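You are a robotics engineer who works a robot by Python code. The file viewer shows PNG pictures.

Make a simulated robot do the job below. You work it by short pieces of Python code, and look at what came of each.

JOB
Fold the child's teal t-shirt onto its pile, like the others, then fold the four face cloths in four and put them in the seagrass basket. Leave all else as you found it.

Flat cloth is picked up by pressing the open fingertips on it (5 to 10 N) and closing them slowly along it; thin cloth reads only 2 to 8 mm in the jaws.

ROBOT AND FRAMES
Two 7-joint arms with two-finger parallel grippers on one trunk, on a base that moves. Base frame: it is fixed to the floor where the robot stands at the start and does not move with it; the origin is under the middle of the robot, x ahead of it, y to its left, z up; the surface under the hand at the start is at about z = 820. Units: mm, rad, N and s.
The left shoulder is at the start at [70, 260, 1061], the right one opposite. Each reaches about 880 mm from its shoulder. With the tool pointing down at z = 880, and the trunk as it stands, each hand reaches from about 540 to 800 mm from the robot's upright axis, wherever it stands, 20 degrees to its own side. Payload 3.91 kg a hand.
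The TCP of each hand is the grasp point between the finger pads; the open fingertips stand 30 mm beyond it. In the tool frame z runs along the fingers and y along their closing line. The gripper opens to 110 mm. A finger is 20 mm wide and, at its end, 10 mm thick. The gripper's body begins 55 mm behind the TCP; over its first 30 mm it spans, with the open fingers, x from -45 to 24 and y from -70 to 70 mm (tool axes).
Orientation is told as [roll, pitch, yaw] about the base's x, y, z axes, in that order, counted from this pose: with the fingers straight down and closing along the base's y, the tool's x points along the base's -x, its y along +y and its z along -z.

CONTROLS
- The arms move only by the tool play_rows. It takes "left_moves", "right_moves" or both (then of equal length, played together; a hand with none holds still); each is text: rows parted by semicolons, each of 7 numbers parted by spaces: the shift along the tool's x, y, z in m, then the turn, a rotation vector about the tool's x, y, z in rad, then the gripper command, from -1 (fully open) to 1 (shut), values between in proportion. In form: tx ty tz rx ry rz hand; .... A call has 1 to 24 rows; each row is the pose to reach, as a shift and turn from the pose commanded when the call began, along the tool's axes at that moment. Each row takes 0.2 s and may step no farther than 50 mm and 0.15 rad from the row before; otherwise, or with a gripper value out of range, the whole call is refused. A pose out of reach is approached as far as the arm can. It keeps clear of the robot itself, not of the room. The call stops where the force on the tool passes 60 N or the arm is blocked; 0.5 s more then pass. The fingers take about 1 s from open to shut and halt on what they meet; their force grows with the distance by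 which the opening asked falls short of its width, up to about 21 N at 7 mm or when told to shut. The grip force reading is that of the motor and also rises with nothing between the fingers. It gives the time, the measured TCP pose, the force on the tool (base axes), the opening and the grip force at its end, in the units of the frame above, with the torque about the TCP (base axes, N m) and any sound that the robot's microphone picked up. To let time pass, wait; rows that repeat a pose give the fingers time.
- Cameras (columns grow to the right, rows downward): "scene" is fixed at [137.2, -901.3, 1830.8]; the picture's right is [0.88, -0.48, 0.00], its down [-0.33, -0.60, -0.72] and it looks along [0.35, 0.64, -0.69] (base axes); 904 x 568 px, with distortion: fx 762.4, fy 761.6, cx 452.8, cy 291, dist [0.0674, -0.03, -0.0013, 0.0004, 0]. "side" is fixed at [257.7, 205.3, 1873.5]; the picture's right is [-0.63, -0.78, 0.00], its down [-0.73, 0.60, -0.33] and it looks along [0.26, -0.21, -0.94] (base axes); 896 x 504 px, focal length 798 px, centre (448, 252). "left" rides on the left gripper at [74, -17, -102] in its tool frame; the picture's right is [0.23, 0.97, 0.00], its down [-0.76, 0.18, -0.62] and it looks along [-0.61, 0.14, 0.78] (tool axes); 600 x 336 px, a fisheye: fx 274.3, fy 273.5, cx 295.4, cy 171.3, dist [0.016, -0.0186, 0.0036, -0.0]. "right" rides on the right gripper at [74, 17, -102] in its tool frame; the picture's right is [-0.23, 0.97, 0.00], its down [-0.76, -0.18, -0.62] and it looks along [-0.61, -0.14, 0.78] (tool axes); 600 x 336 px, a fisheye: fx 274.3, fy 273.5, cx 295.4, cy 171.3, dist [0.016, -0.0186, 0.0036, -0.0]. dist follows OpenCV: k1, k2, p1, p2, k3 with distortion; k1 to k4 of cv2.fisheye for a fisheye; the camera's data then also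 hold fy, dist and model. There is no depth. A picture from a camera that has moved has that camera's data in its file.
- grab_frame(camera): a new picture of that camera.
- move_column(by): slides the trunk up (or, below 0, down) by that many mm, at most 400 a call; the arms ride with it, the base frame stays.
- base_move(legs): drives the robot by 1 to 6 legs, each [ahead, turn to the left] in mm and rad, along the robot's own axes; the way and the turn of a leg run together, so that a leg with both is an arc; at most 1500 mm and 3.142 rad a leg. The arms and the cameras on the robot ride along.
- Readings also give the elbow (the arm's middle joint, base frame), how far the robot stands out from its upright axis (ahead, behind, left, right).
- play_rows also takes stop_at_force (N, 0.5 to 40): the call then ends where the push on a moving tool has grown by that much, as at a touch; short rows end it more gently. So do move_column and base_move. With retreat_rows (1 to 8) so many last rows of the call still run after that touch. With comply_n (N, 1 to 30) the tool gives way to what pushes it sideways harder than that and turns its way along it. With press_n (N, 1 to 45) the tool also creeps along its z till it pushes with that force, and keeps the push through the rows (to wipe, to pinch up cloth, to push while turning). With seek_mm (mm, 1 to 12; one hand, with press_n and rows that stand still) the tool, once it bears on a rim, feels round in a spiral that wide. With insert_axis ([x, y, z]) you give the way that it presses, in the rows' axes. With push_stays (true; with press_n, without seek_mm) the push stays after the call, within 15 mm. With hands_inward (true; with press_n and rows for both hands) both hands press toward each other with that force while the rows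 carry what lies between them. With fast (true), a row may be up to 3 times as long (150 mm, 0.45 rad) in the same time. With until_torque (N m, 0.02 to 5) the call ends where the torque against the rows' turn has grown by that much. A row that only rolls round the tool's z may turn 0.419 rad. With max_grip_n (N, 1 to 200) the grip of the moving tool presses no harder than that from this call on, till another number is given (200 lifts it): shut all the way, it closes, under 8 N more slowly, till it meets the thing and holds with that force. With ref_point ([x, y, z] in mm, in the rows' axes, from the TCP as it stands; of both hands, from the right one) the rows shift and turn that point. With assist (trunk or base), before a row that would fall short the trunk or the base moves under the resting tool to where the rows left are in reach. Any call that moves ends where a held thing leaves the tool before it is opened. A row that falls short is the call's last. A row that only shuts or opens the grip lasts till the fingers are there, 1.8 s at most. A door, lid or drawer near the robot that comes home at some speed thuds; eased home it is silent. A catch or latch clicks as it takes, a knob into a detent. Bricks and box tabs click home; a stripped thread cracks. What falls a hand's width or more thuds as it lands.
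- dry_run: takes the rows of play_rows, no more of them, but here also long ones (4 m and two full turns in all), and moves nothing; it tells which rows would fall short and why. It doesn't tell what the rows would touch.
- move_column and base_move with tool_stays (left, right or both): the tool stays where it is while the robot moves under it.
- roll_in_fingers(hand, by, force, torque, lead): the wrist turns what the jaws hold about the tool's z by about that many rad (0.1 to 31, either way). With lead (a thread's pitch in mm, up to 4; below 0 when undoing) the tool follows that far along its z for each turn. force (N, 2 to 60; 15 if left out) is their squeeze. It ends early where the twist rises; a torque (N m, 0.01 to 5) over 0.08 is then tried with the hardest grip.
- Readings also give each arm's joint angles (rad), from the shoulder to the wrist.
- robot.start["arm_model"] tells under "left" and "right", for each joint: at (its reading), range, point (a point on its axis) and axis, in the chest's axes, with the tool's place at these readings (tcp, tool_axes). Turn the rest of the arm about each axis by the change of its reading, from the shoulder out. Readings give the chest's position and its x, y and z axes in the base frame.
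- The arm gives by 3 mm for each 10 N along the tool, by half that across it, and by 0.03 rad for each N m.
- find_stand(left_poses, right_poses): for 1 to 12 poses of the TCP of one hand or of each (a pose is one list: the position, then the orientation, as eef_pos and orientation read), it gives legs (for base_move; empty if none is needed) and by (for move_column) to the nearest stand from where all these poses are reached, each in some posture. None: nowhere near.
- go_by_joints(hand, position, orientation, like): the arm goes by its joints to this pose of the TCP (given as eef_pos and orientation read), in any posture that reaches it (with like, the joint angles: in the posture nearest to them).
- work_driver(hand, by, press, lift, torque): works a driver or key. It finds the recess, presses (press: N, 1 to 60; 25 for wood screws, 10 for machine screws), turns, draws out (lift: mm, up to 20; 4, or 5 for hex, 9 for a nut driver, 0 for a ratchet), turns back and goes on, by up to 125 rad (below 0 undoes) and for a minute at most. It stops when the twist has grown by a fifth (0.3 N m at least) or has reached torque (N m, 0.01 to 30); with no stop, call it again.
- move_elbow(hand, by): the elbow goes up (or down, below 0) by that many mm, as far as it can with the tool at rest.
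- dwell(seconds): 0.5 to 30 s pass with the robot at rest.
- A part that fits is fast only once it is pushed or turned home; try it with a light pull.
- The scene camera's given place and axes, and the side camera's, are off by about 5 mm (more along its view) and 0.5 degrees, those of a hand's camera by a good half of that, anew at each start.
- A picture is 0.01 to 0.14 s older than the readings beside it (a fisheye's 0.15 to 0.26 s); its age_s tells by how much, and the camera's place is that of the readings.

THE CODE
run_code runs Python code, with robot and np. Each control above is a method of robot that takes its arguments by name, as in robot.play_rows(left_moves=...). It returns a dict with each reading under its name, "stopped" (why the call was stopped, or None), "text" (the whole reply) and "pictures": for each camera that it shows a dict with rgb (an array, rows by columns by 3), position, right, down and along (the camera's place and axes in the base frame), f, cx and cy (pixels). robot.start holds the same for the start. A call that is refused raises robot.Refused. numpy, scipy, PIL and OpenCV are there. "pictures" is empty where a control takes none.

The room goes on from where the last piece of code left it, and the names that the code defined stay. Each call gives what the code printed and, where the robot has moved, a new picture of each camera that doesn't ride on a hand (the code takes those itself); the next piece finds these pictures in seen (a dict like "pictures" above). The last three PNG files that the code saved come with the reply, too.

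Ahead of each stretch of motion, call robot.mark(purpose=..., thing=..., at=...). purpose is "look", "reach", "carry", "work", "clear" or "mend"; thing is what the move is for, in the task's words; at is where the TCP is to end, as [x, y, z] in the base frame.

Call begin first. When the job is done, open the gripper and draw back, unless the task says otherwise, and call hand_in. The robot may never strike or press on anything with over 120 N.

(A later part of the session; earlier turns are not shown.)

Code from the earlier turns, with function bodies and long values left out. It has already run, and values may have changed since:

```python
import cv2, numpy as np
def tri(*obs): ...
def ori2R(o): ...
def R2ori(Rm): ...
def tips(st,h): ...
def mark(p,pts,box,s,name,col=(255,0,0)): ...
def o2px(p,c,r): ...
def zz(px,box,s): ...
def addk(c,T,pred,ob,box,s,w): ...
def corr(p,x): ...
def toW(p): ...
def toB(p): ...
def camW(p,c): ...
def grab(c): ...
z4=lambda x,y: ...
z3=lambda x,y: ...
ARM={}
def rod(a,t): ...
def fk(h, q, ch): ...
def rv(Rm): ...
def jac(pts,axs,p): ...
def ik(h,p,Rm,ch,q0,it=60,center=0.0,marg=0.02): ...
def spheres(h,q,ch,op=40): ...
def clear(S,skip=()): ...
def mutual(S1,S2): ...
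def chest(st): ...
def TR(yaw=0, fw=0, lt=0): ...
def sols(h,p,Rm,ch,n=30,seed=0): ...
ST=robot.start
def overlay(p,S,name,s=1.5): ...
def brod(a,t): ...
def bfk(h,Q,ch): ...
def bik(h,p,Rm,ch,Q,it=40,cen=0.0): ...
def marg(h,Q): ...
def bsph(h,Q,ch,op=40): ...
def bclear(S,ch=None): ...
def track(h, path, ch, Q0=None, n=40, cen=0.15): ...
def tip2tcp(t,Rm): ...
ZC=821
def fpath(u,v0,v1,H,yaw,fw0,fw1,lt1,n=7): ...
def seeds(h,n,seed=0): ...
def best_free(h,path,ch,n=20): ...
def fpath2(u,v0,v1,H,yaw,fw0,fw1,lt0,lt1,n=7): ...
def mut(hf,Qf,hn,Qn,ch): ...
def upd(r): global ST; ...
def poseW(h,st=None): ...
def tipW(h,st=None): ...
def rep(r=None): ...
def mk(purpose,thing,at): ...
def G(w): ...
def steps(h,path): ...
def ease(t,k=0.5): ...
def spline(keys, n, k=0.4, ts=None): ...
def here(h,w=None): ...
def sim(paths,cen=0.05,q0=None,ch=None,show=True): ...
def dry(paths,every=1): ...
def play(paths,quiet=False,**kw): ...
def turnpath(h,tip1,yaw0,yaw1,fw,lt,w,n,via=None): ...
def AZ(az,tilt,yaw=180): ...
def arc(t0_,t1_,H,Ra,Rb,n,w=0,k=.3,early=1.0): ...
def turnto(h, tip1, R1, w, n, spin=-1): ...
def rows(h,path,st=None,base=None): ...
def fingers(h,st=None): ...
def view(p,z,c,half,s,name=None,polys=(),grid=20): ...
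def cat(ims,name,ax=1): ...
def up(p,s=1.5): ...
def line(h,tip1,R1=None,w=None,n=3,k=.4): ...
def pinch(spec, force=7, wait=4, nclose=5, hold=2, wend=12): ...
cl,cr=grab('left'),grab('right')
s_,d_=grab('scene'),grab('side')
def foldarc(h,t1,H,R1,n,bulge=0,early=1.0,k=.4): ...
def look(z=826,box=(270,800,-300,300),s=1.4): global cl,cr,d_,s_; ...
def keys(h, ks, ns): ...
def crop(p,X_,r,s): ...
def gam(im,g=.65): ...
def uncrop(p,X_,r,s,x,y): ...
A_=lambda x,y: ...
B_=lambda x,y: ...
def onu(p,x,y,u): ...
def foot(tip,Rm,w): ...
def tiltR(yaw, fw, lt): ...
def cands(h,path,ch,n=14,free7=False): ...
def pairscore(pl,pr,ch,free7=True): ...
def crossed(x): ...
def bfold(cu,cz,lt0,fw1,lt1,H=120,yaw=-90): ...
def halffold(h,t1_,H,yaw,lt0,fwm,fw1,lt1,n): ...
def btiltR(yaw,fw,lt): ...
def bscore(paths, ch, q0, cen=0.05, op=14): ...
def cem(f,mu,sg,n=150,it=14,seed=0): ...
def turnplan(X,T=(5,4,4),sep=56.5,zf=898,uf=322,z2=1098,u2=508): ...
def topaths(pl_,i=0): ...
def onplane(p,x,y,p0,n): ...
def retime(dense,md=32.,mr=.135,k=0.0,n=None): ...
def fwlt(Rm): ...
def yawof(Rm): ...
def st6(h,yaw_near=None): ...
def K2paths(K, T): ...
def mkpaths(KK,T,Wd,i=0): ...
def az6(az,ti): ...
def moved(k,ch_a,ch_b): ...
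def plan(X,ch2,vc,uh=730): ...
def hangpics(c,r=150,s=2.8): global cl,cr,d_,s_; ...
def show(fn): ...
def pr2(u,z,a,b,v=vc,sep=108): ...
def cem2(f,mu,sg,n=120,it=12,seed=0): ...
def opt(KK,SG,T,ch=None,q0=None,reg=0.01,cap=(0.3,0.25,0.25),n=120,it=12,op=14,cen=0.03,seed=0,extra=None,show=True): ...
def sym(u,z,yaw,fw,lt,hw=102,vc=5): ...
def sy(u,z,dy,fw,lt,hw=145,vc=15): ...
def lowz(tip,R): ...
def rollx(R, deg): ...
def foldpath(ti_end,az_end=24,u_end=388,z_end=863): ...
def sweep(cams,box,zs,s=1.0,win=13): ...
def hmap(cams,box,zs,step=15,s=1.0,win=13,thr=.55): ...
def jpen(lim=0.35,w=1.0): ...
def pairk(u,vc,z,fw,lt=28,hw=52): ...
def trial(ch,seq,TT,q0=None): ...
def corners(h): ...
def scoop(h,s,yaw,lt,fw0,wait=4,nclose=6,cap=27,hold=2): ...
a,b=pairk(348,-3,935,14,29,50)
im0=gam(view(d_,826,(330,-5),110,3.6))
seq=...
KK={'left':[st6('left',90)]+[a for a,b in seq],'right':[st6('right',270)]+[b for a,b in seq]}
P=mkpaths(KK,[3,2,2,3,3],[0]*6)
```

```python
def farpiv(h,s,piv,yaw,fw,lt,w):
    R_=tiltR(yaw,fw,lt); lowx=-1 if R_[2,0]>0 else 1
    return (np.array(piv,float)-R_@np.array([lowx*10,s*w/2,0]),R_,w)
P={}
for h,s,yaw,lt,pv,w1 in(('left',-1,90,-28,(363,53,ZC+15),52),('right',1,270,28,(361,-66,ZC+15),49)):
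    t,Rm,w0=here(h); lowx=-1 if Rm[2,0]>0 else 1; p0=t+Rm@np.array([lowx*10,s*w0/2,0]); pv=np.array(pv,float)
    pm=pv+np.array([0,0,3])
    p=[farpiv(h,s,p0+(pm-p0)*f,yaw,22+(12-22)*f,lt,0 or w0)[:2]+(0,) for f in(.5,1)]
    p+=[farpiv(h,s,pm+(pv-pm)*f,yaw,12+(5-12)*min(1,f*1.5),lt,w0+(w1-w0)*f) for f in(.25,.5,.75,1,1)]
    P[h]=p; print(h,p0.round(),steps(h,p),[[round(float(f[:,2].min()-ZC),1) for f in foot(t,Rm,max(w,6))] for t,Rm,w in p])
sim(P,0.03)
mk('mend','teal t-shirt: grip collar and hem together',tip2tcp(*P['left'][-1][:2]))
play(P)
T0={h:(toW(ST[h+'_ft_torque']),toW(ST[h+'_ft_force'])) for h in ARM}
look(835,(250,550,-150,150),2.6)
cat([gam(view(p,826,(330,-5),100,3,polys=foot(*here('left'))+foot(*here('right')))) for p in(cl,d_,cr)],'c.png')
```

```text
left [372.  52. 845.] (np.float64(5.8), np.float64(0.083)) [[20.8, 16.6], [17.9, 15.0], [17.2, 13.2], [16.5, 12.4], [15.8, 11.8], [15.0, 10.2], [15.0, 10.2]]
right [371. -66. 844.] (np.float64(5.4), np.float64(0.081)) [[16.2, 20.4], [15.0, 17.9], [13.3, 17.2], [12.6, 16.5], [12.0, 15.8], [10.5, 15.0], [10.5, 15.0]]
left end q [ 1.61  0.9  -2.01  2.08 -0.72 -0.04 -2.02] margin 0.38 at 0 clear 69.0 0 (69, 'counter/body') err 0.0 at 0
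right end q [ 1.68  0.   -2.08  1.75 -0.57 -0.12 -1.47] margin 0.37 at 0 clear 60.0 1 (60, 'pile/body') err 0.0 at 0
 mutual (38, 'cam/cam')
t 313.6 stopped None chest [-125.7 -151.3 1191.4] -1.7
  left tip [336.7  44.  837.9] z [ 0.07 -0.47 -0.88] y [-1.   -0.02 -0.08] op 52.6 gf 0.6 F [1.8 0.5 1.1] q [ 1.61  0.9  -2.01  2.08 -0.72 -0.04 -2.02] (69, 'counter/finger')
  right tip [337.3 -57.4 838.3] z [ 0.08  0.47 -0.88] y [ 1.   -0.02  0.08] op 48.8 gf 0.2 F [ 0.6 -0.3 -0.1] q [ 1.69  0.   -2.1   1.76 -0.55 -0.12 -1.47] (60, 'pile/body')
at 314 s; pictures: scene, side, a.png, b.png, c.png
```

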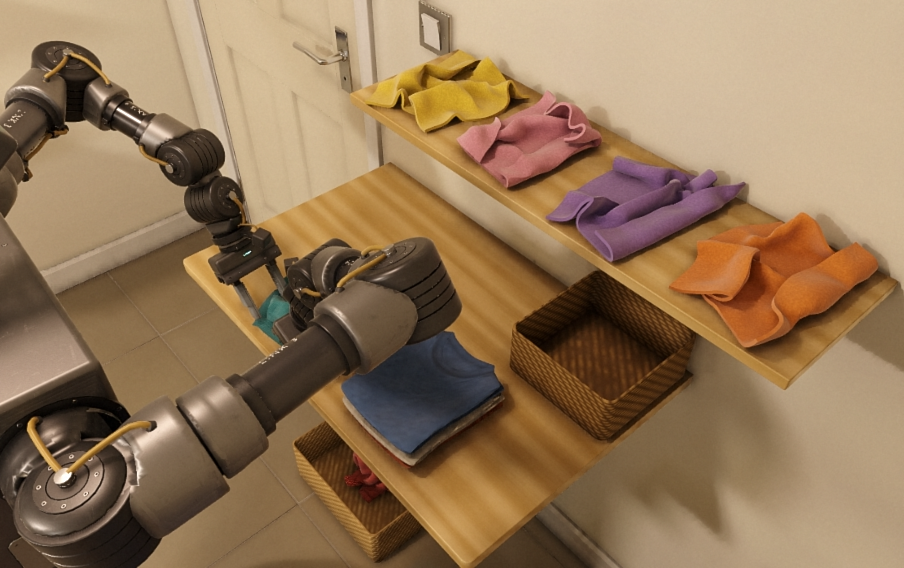

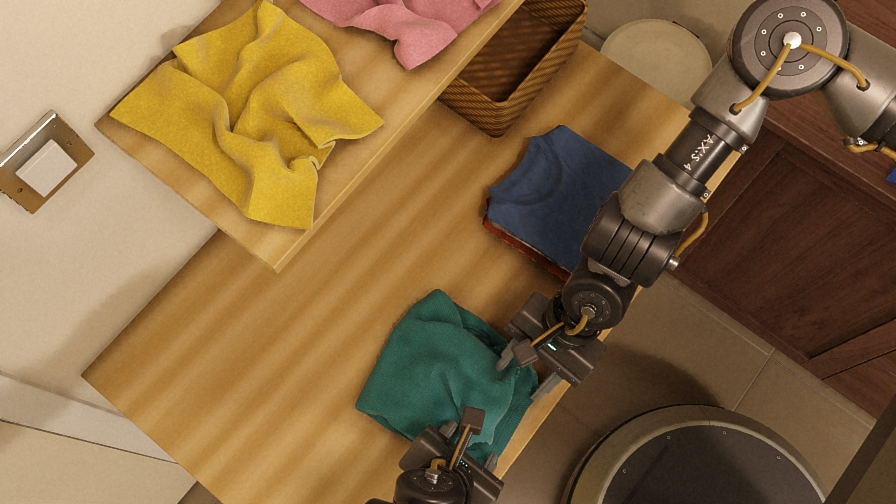

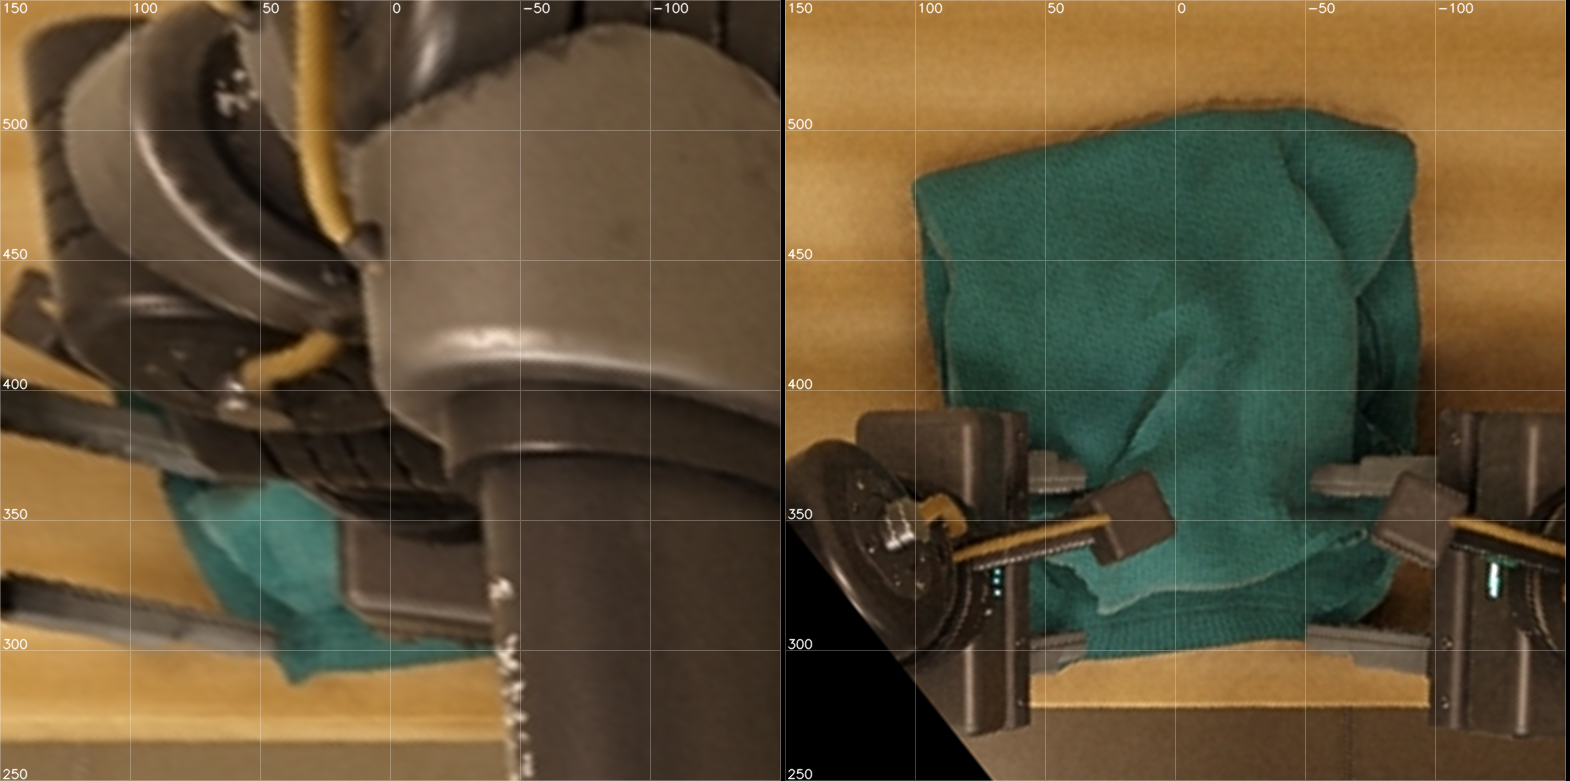

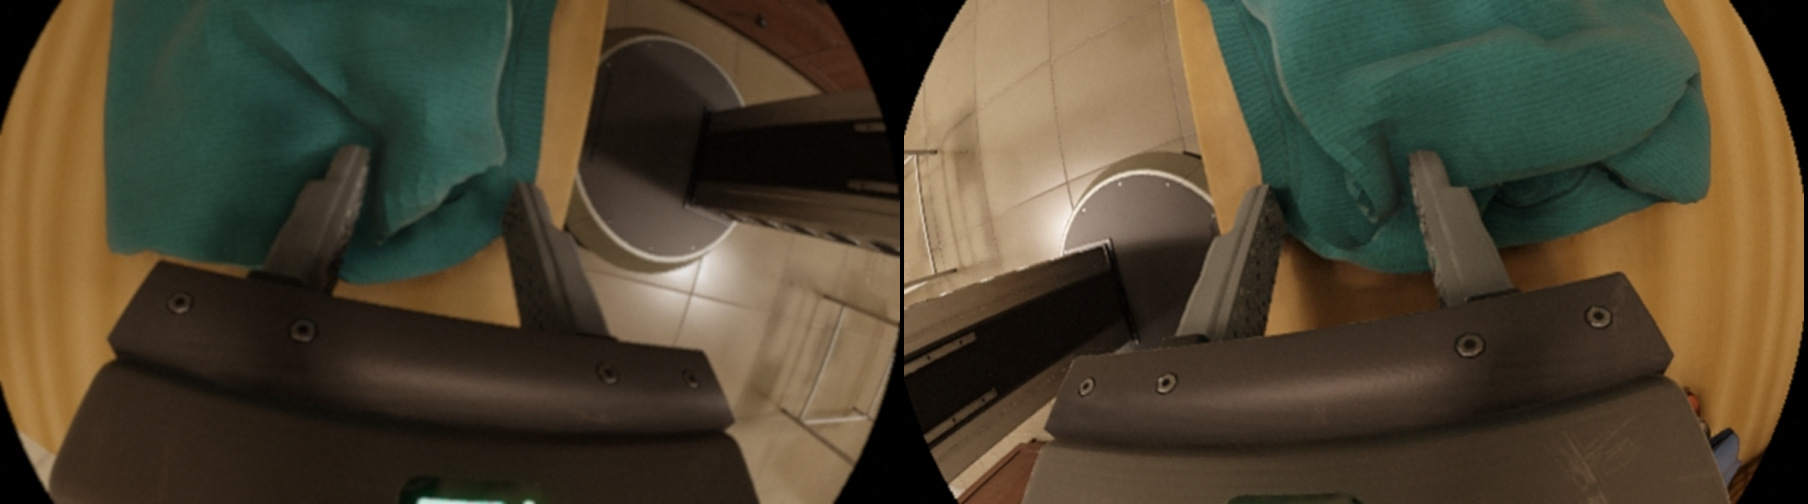

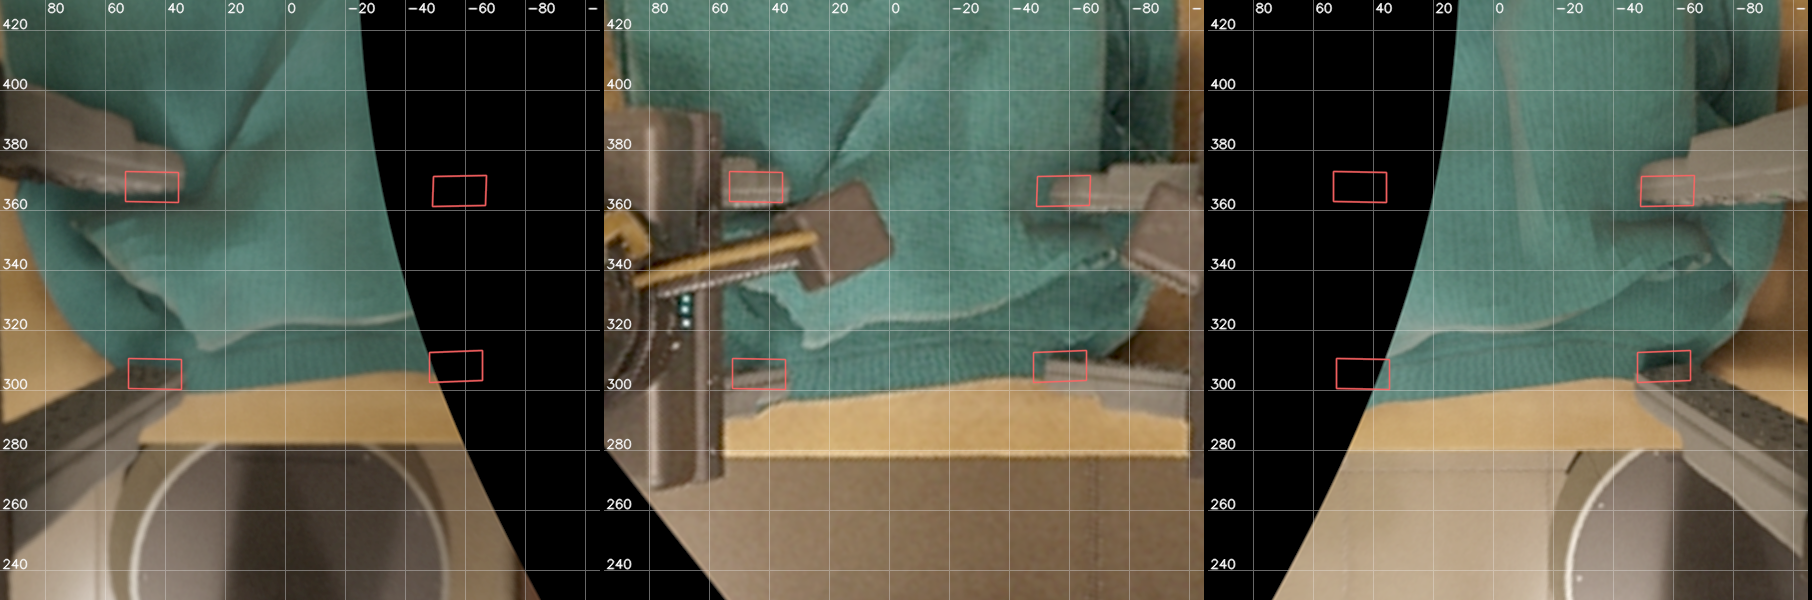

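```python
play({h:[here(h,w)]*7 for h,w in(('left',52),('right',49))},press_n=8,push_stays=True)
def share(h):
    dT=toW(ST[h+'_ft_torque'])-T0[h][0]; dF=toW(ST[h+'_ft_force'])-T0[h][1]; t,Rm,w=here(h); p=t-30*Rm[:,2]
    lowx=-1 if Rm[2,0]>0 else 1; c=t+Rm[:,0]*lowx*10
    Tc=dT+np.cross((p-c)/1000,dF)   # torque about the middle between the two low corners
    return dF.round(1),Tc.round(3),'centre of load along tool y',round(float(-1000*(Tc@np.cross(Rm[:,1],[0,0,-1]))/max(dF[2],.1)),1)
for h in ARM: print(h,corners(h),share(h))
look(835,(250,550,-150,150),2.6)
```

```text
t 315.8 stopped None chest [-126.6 -151.5 1191.4] -1.7
  left tip [336.7  39.9 831.2] z [ 0.08 -0.46 -0.88] y [-1.   -0.02 -0.08] op 51.6 gf 0.1 F [0.5 0.6 2.4] q [ 1.59  0.88 -2.01  2.07 -0.71 -0.06 -2.03] (62, 'counter/finger')
  right tip [337.7 -51.6 829.4] z [ 0.08  0.47 -0.88] y [ 1.   -0.02  0.08] op 48.6 gf 0.0 F [ 0.8 -2.   5.2] q [ 1.66 -0.02 -2.11  1.73 -0.54 -0.13 -1.48] (60, 'counter/finger')
left [np.float64(7.7), np.float64(2.6)] (array([-1.2,  0.1,  1.3]), array([ 0.01, -0.1 ,  0.03]), 'centre of load along tool y', -74.7)
right [np.float64(0.8), np.float64(5.7)] (array([ 0.1, -1.7,  5.3]), array([0.02, 0.05, 0.01]), 'centre of load along tool y', -9.5)
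at 316 s; pictures: scene, side, a.png, b.png
```

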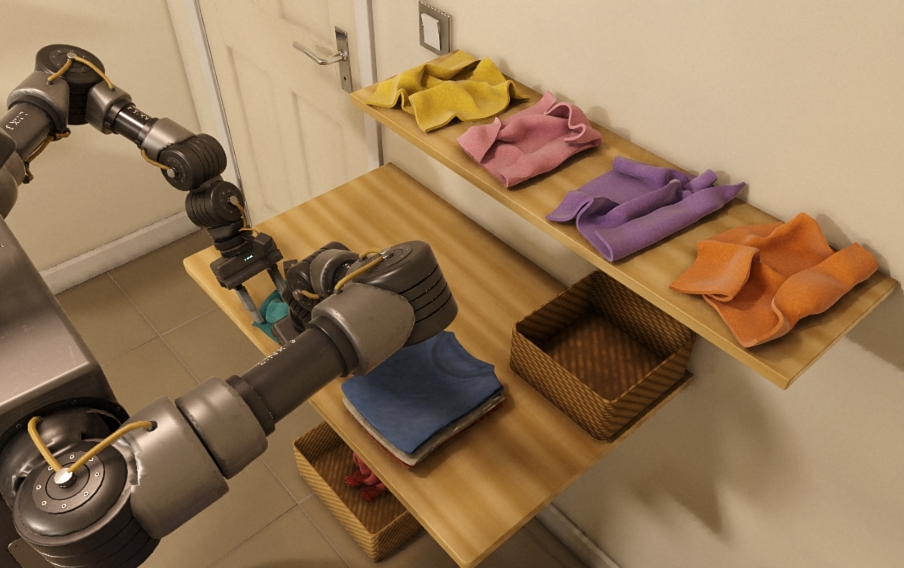

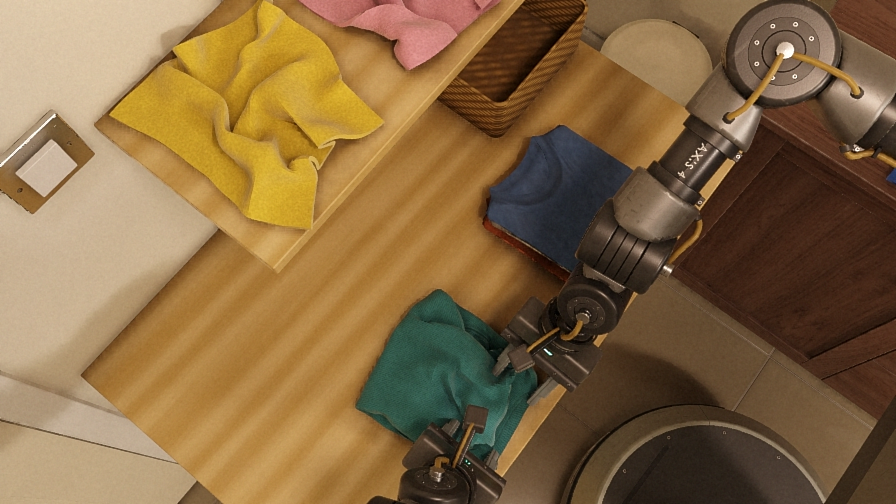

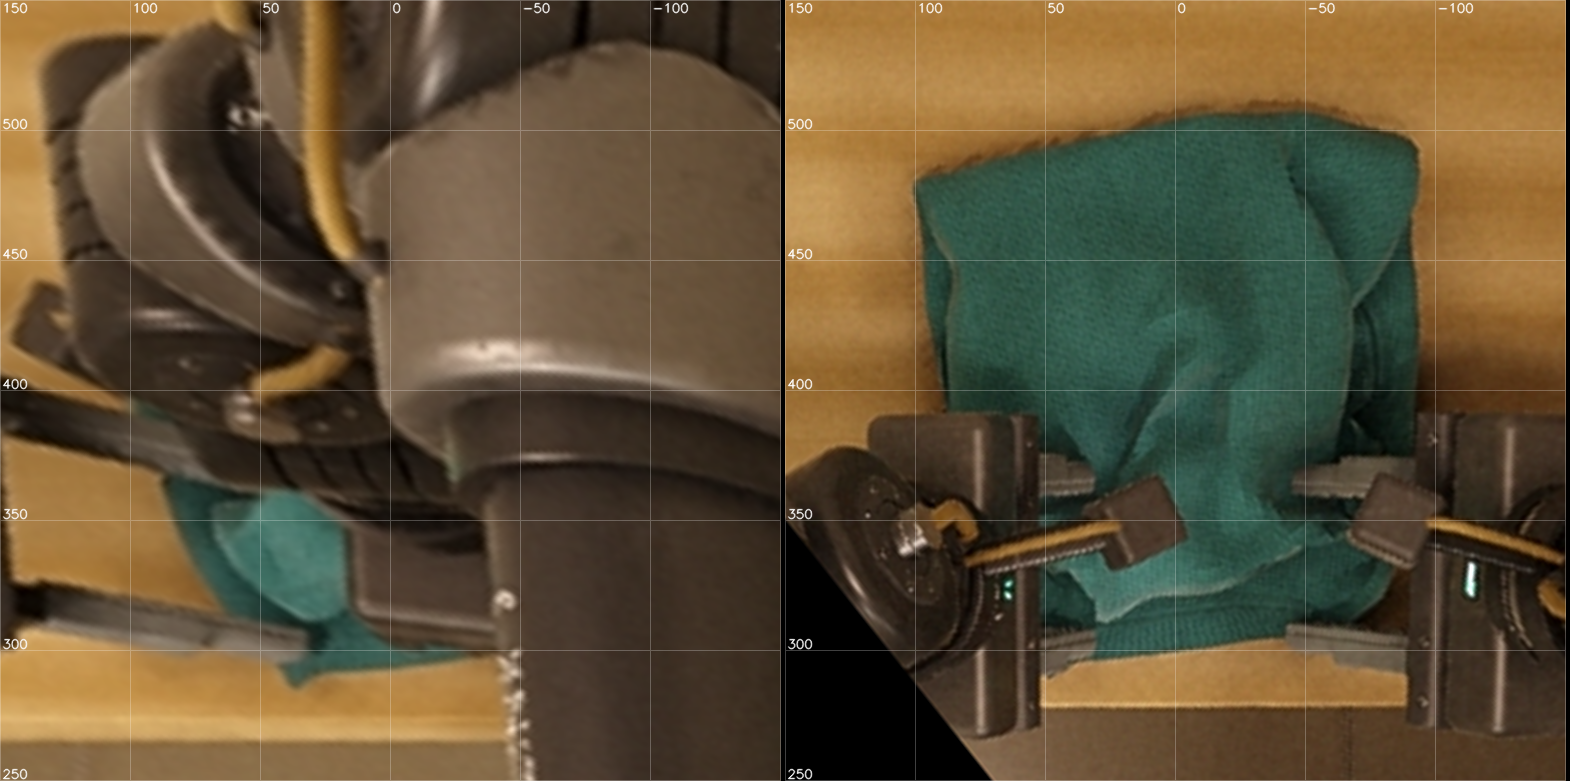

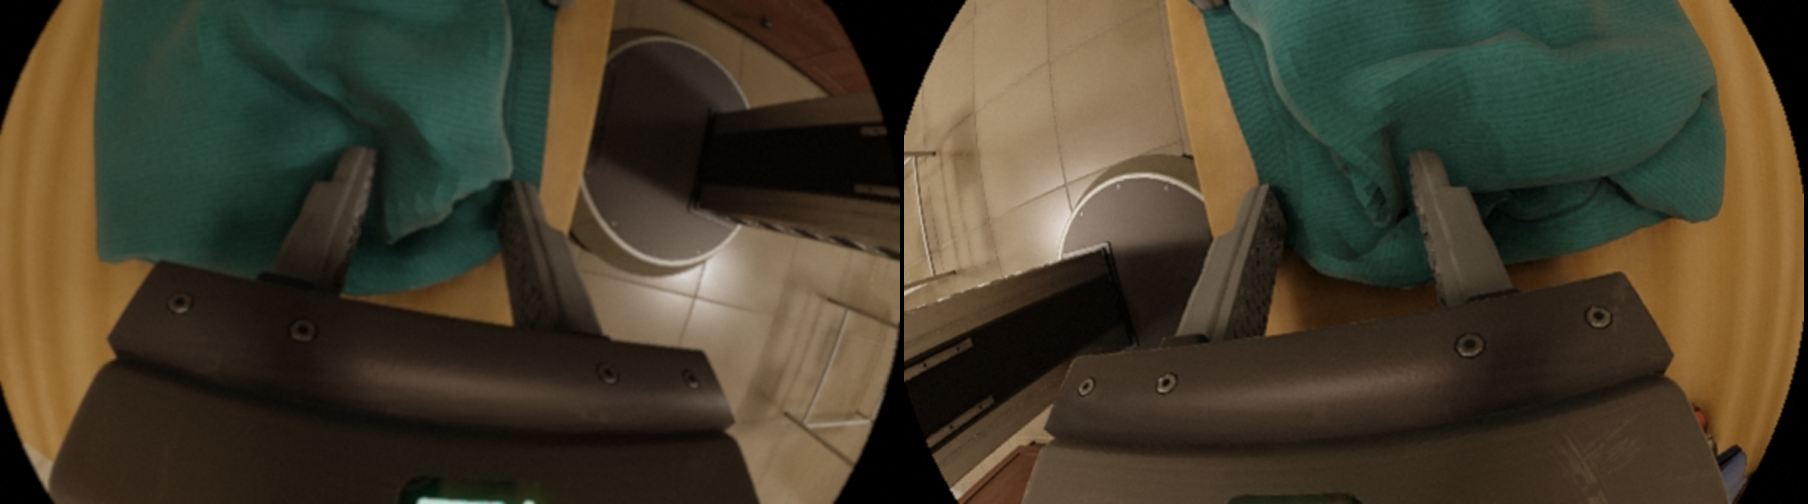

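```python
P={'left':scoop('left',-1,90,-28,6,nclose=8),'right':scoop('right',1,270,28,4.7,nclose=8)}
print([steps(h,P[h]) for h in P]); sim(P,0.03)
play(P,press_n=8)
for h in ARM: print(h,corners(h))
look(835,(250,550,-150,150),2.6)
```

```text
[(np.float64(3.0), np.float64(0.05)), (np.float64(3.0), np.float64(0.035))]
left end q [ 1.54  0.92 -1.98  2.12 -0.64 -0.28 -2.1 ] margin 0.38 at 11 clear 54.0 11 (54, 'counter/body') err 0.0 at 11
right end q [ 1.64 -0.01 -2.07  1.72 -0.6  -0.25 -1.52] margin 0.38 at 0 clear 57.0 11 (56, 'counter/finger') err 0.0 at 11
 mutual (31, 'cam/cam')
t 319.1 stopped None chest [-127.7 -151.6 1191.4] -1.7
  left tip [358.6  37.9 829.9] z [ 0.25 -0.46 -0.85] y [-0.97 -0.06 -0.25] op 9.0 gf 21.2 F [-0.   0.3  7.4] q [ 1.54  0.91 -1.99  2.11 -0.62 -0.27 -2.1 ] (53, 'counter/body')
  right tip [357.4 -50.2 828.9] z [ 0.19  0.46 -0.87] y [ 0.98 -0.05  0.18] op 6.9 gf 11.3 F [-0.7 -1.   6.6] q [ 1.67 -0.04 -2.12  1.72 -0.55 -0.23 -1.48] (57, 'counter/body')
left [np.float64(5.5), np.float64(0.7)]
right [np.float64(0.8), np.float64(3.9)]
at 319 s; pictures: scene, side, a.png, b.png
```

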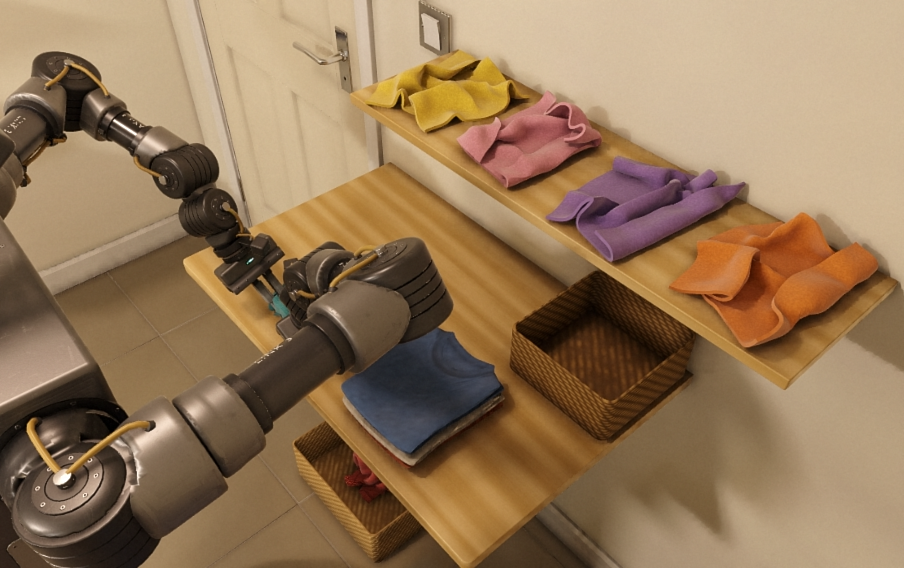

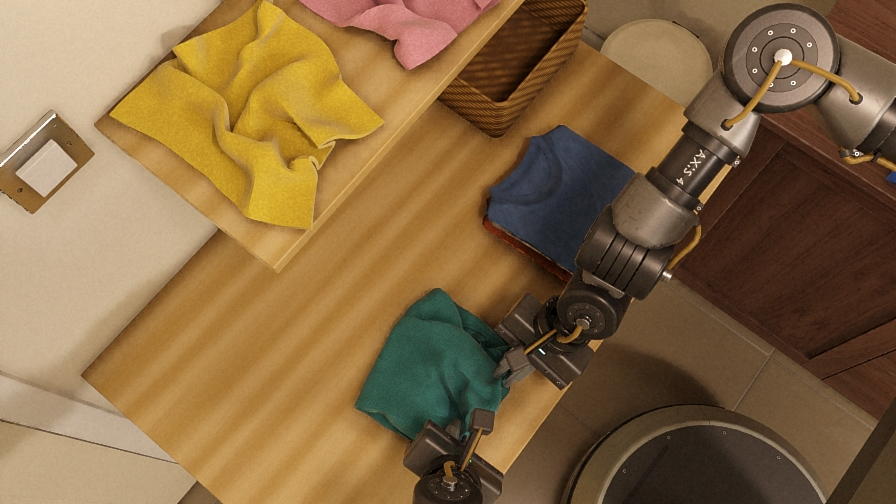

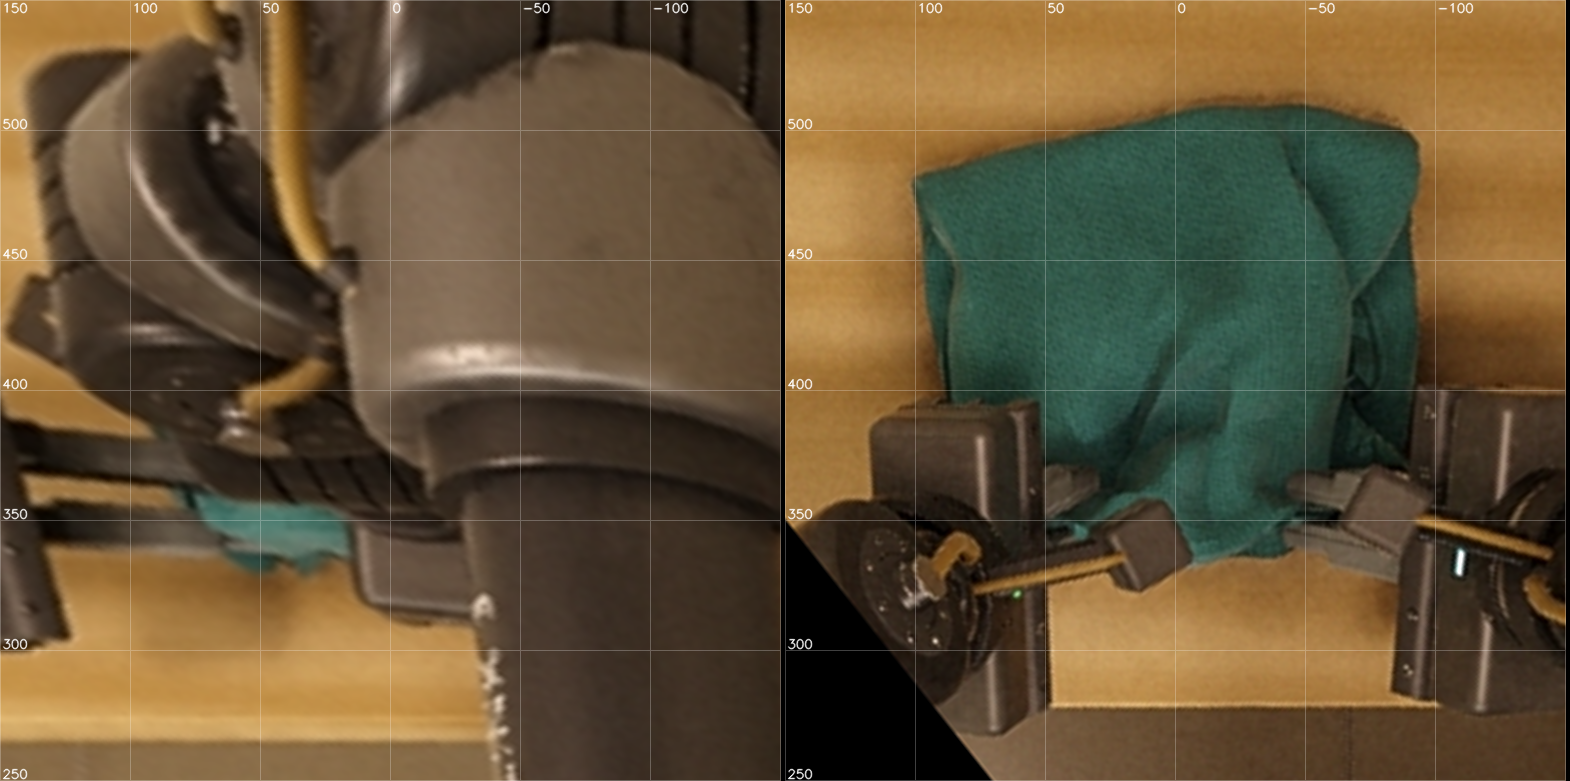

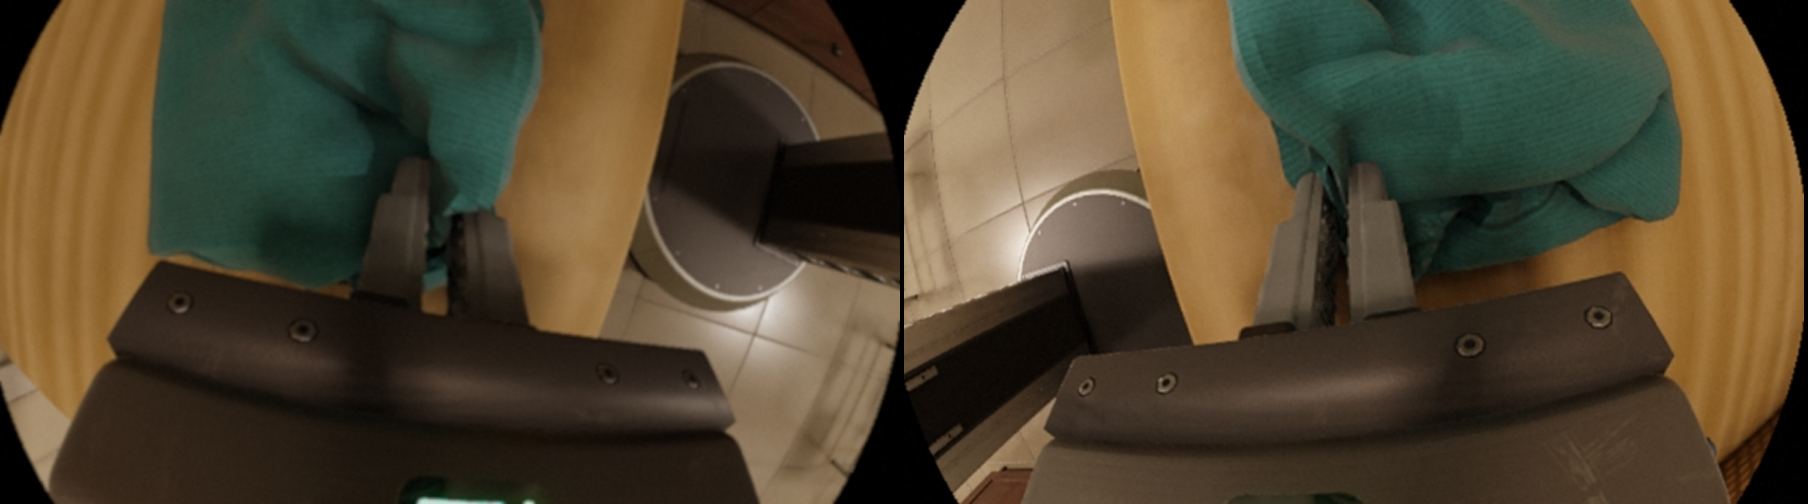

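```python
a,b=pairk(366,-6,915,10,29,48)
P={'left':line('left',a[:3],tiltR(*a[3:]),0,4),'right':line('right',b[:3],tiltR(*b[3:]),0,4)}
sim(P,0.03)
mk('carry','teal t-shirt onto its pile',(484,-243,928))
play(P)
hangpics((380,0,880),130,3.2)
```

```text
left end q [ 1.75  0.92 -1.93  2.11 -0.81  0.02 -1.94] margin 0.39 at 1 clear 73.0 0 (73, 'counter/body') err 0.0 at 1
right end q [ 1.82  0.03 -2.01  1.77 -0.62 -0.07 -1.42] margin 0.38 at 0 clear 67.0 0 (67, 'pile/body') err 0.0 at 0
 mutual (31, 'cam/cam')
t 320.5 stopped None chest [-125.6 -151.1 1191.4] -1.7
  left tip [368.3  41.9 912.3] z [ 0.15 -0.48 -0.87] y [-0.99 -0.04 -0.15] op 8.8 gf 21.3 F [ 1.5 -0.   0.1] q [ 1.74  0.92 -1.91  2.11 -0.82  0.02 -1.94] (142, 'counter/body')
  right tip [367.4 -53.3 912.1] z [ 0.15  0.47 -0.87] y [ 0.99 -0.04  0.16] op 6.2 gf 9.6 F [ 0.3  0.1 -0.5] q [ 1.82  0.02 -2.02  1.77 -0.63 -0.08 -1.42] (110, 'pile/body')
at 321 s; pictures: scene, side, a.png, b.png
```

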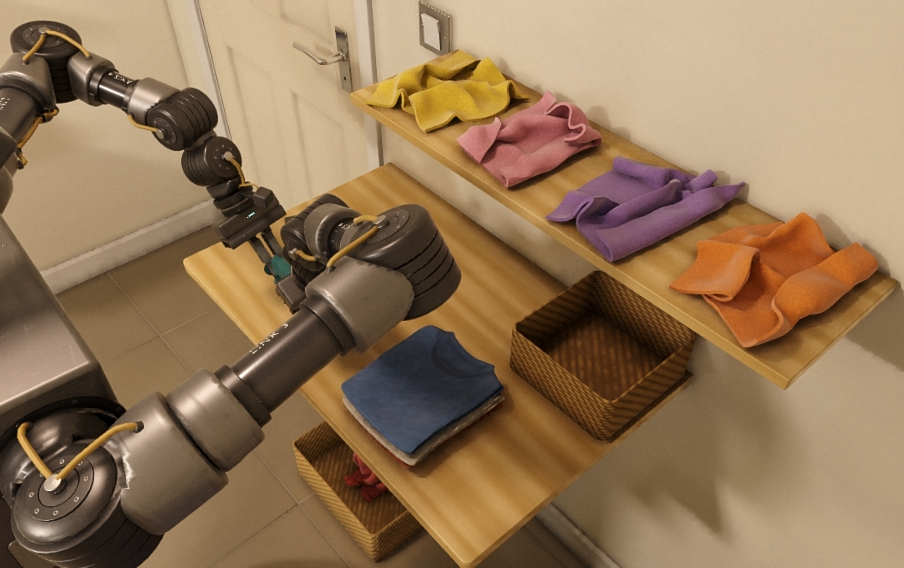

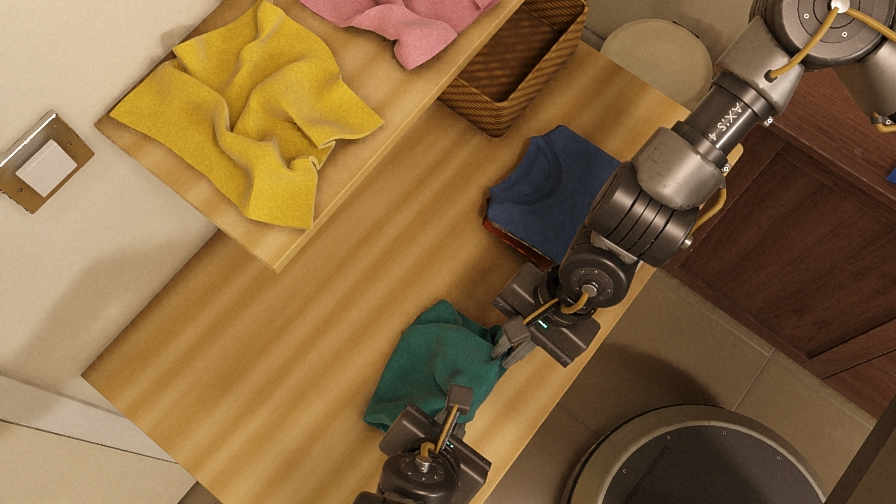

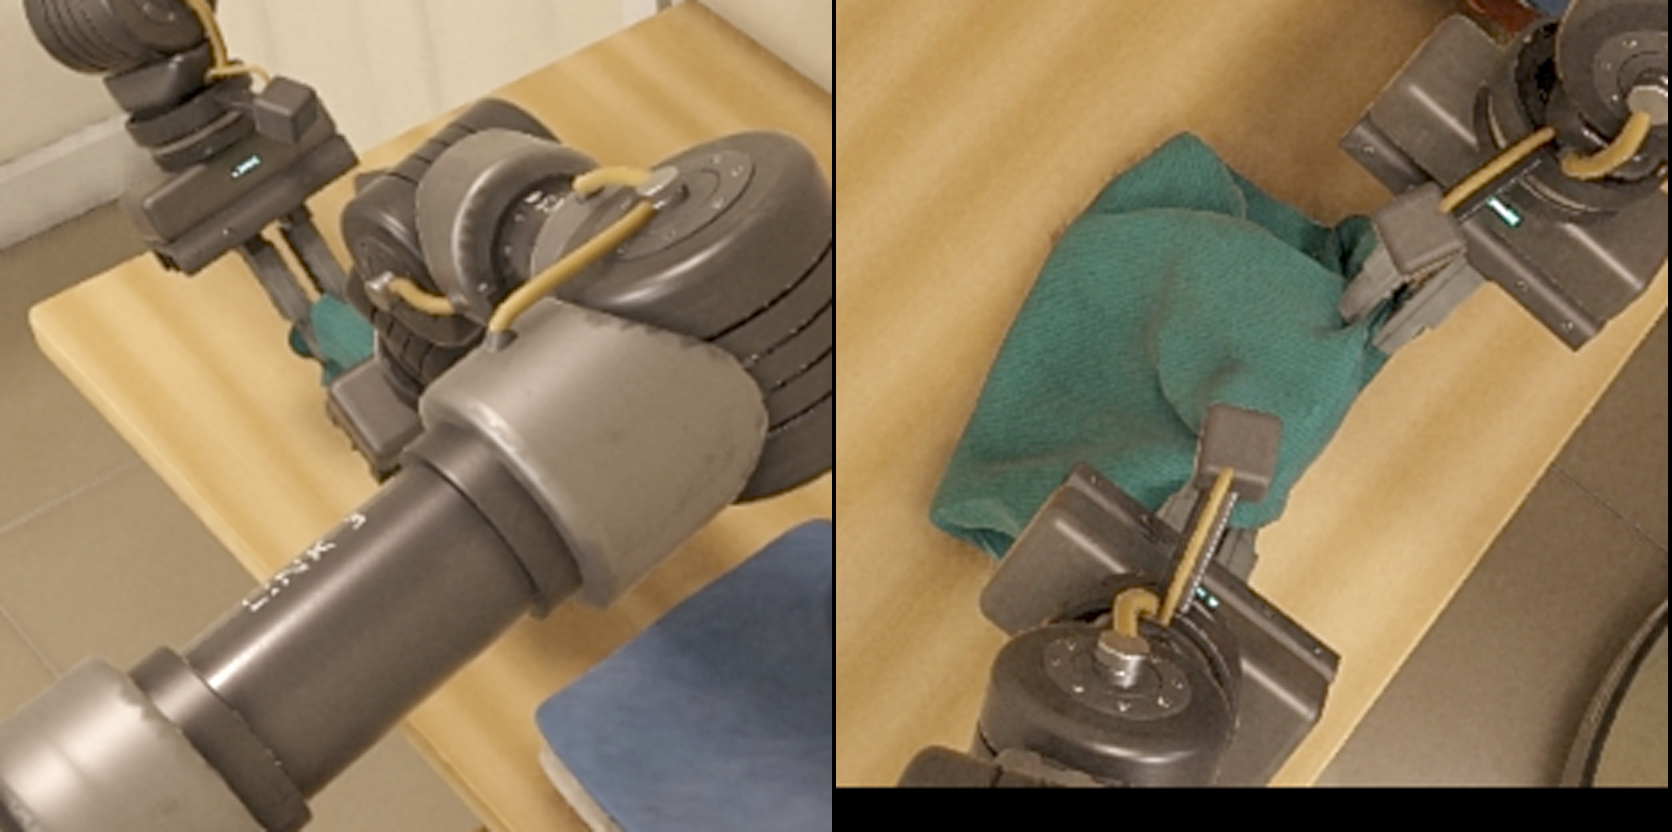

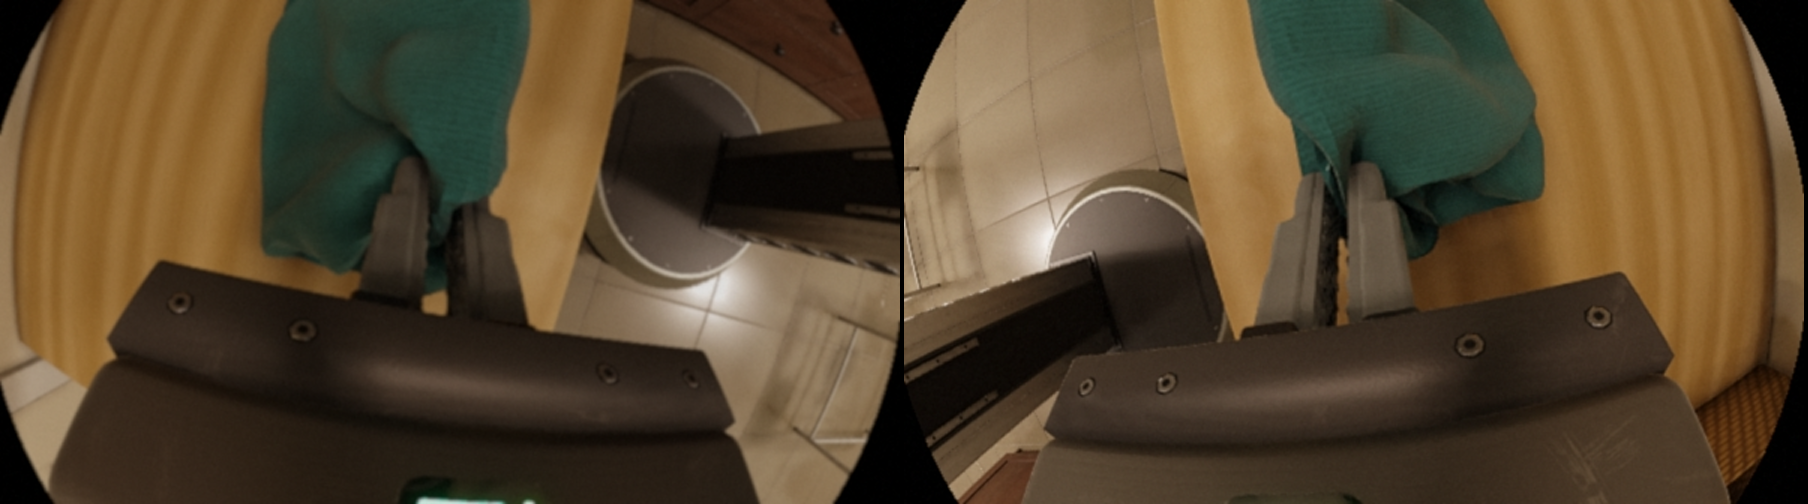

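```python
def pairs(u,vc,z,fw,lt=29,hw=48,du=0): return [u-du,vc+hw,z,90,fw,-lt],[u+du,vc-hw,z,270,fw,lt]
for fe,le in((0,30),(-8,34),(-15,38),(-20,42)):
    seq=[pairs(385,-12,1000,6),pairs(375,-80,1075,3),pairs(340,-230,1080,0,du=2),pairs(322,-300,1055,0,du=3.5),pairs(330,-300,1020,0,du=3.5),pairs(400,-300,972,fe*.6,(29+le)/2,du=3.5),pairs(456,-300,912,fe,le,du=3.5),pairs(490,-300,905,fe*.4,le,du=3.5),pairs(525,-300,900,10,le,du=3.5)]
    KK={'left':[st6('left',90)]+[a for a,b in seq],'right':[st6('right',270)]+[b for a,b in seq]}
    PP=mkpaths(KK,[3,3,5,4,2,3,3,3,3],[0]*10); print(fe,le,[steps(h,PP[h]) for h in PP]); sim(PP,0.03)
```

```text
0 30 [(np.float64(39.8), np.float64(0.076)), (np.float64(39.7), np.float64(0.076))]
left end q [ 1.67  0.02 -1.97  1.15 -0.68  0.26 -1.81] margin 0.41 at 26 clear 29.0 26 (29, 'shelf/w5') err 0.0 at 26
right end q [ 1.74  0.52 -2.11  1.34 -0.63  0.45 -2.15] margin 0.41 at 14 clear 19.0 28 (19, 'basketF/finger') err 0.0 at 26
 mutual (40, 'cam/cam')
-8 34 [(np.float64(39.8), np.float64(0.083)), (np.float64(39.7), np.float64(0.083))]
left end q [ 1.64  0.06 -1.95  1.18 -0.62  0.26 -1.83] margin 0.44 at 0 clear 24.0 26 (24, 'shelf/w5') err 0.0 at 25
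right end q [ 1.72  0.55 -2.09  1.33 -0.58  0.5  -2.17] margin 0.41 at 14 clear 17.0 28 (17, 'basketF/finger') err 0.0 at 24
 mutual (40, 'cam/cam')
-15 38 [(np.float64(39.8), np.float64(0.09)), (np.float64(39.7), np.float64(0.09))]
left end q [ 1.61  0.1  -1.92  1.2  -0.57  0.26 -1.85] margin 0.44 at 0 clear 18.0 23 (18, 'shelf/w5') err 0.0 at 23
right end q [ 1.68  0.58 -2.06  1.31 -0.55  0.55 -2.19] margin 0.4 at 23 clear 16.0 28 (16, 'basketF/finger') err 0.0 at 23
 mutual (40, 'cam/cam')
-20 42 [(np.float64(39.8), np.float64(0.094)), (np.float64(39.7), np.float64(0.094))]
left end q [ 1.58  0.14 -1.9   1.21 -0.53  0.26 -1.88] margin 0.44 at 0 clear 14.0 23 (14, 'shelf/w5') err 0.0 at 23
right end q [ 1.65  0.6  -2.03  1.28 -0.51  0.6  -2.2 ] margin 0.38 at 22 clear 14.0 28 (14, 'basketF/finger') err 0.0 at 23
 mutual (40, 'cam/cam')
at 321 s; pictures: none, as the robot has not moved
```

```python
seq=[pairs(385,-12,1000,6),pairs(375,-80,1075,3),pairs(340,-230,1080,0,du=2),pairs(322,-298,1060,0,du=3.5),pairs(321,-300,1056,0,du=3.5)]
KK={'left':[st6('left',90)]+[a for a,b in seq],'right':[st6('right',270)]+[b for a,b in seq]}
P=mkpaths(KK,[3,3,5,4,1],[0]*6); dry(P)
play(P)
hangpics((330,-295,980),130,3.2)
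```

```text
dry: every row is in reach
t 324.2 stopped None chest [-125.8 -151.5 1190.4] -1.7
  left tip [ 316.1 -251.9 1055.3] z [ 0.   -0.48 -0.88] y [-1.  0. -0.] op 8.6 gf 20.7 F [ 1.6 -0.3  0.2] q [ 1.97  0.17 -1.67  1.89 -0.9   0.22 -1.23] (169, 'shelf/body')
  right tip [ 323.  -348.8 1054.8] z [ 0.    0.48 -0.87] y [ 1. -0.  0.] op 6.2 gf 9.7 F [ 0.3  0.8 -0.5] q [ 2.2   0.82 -2.04  2.12 -0.83  0.49 -1.71] (163, 'shelf/body')
at 324 s; pictures: scene, side, a.png, b.png
```

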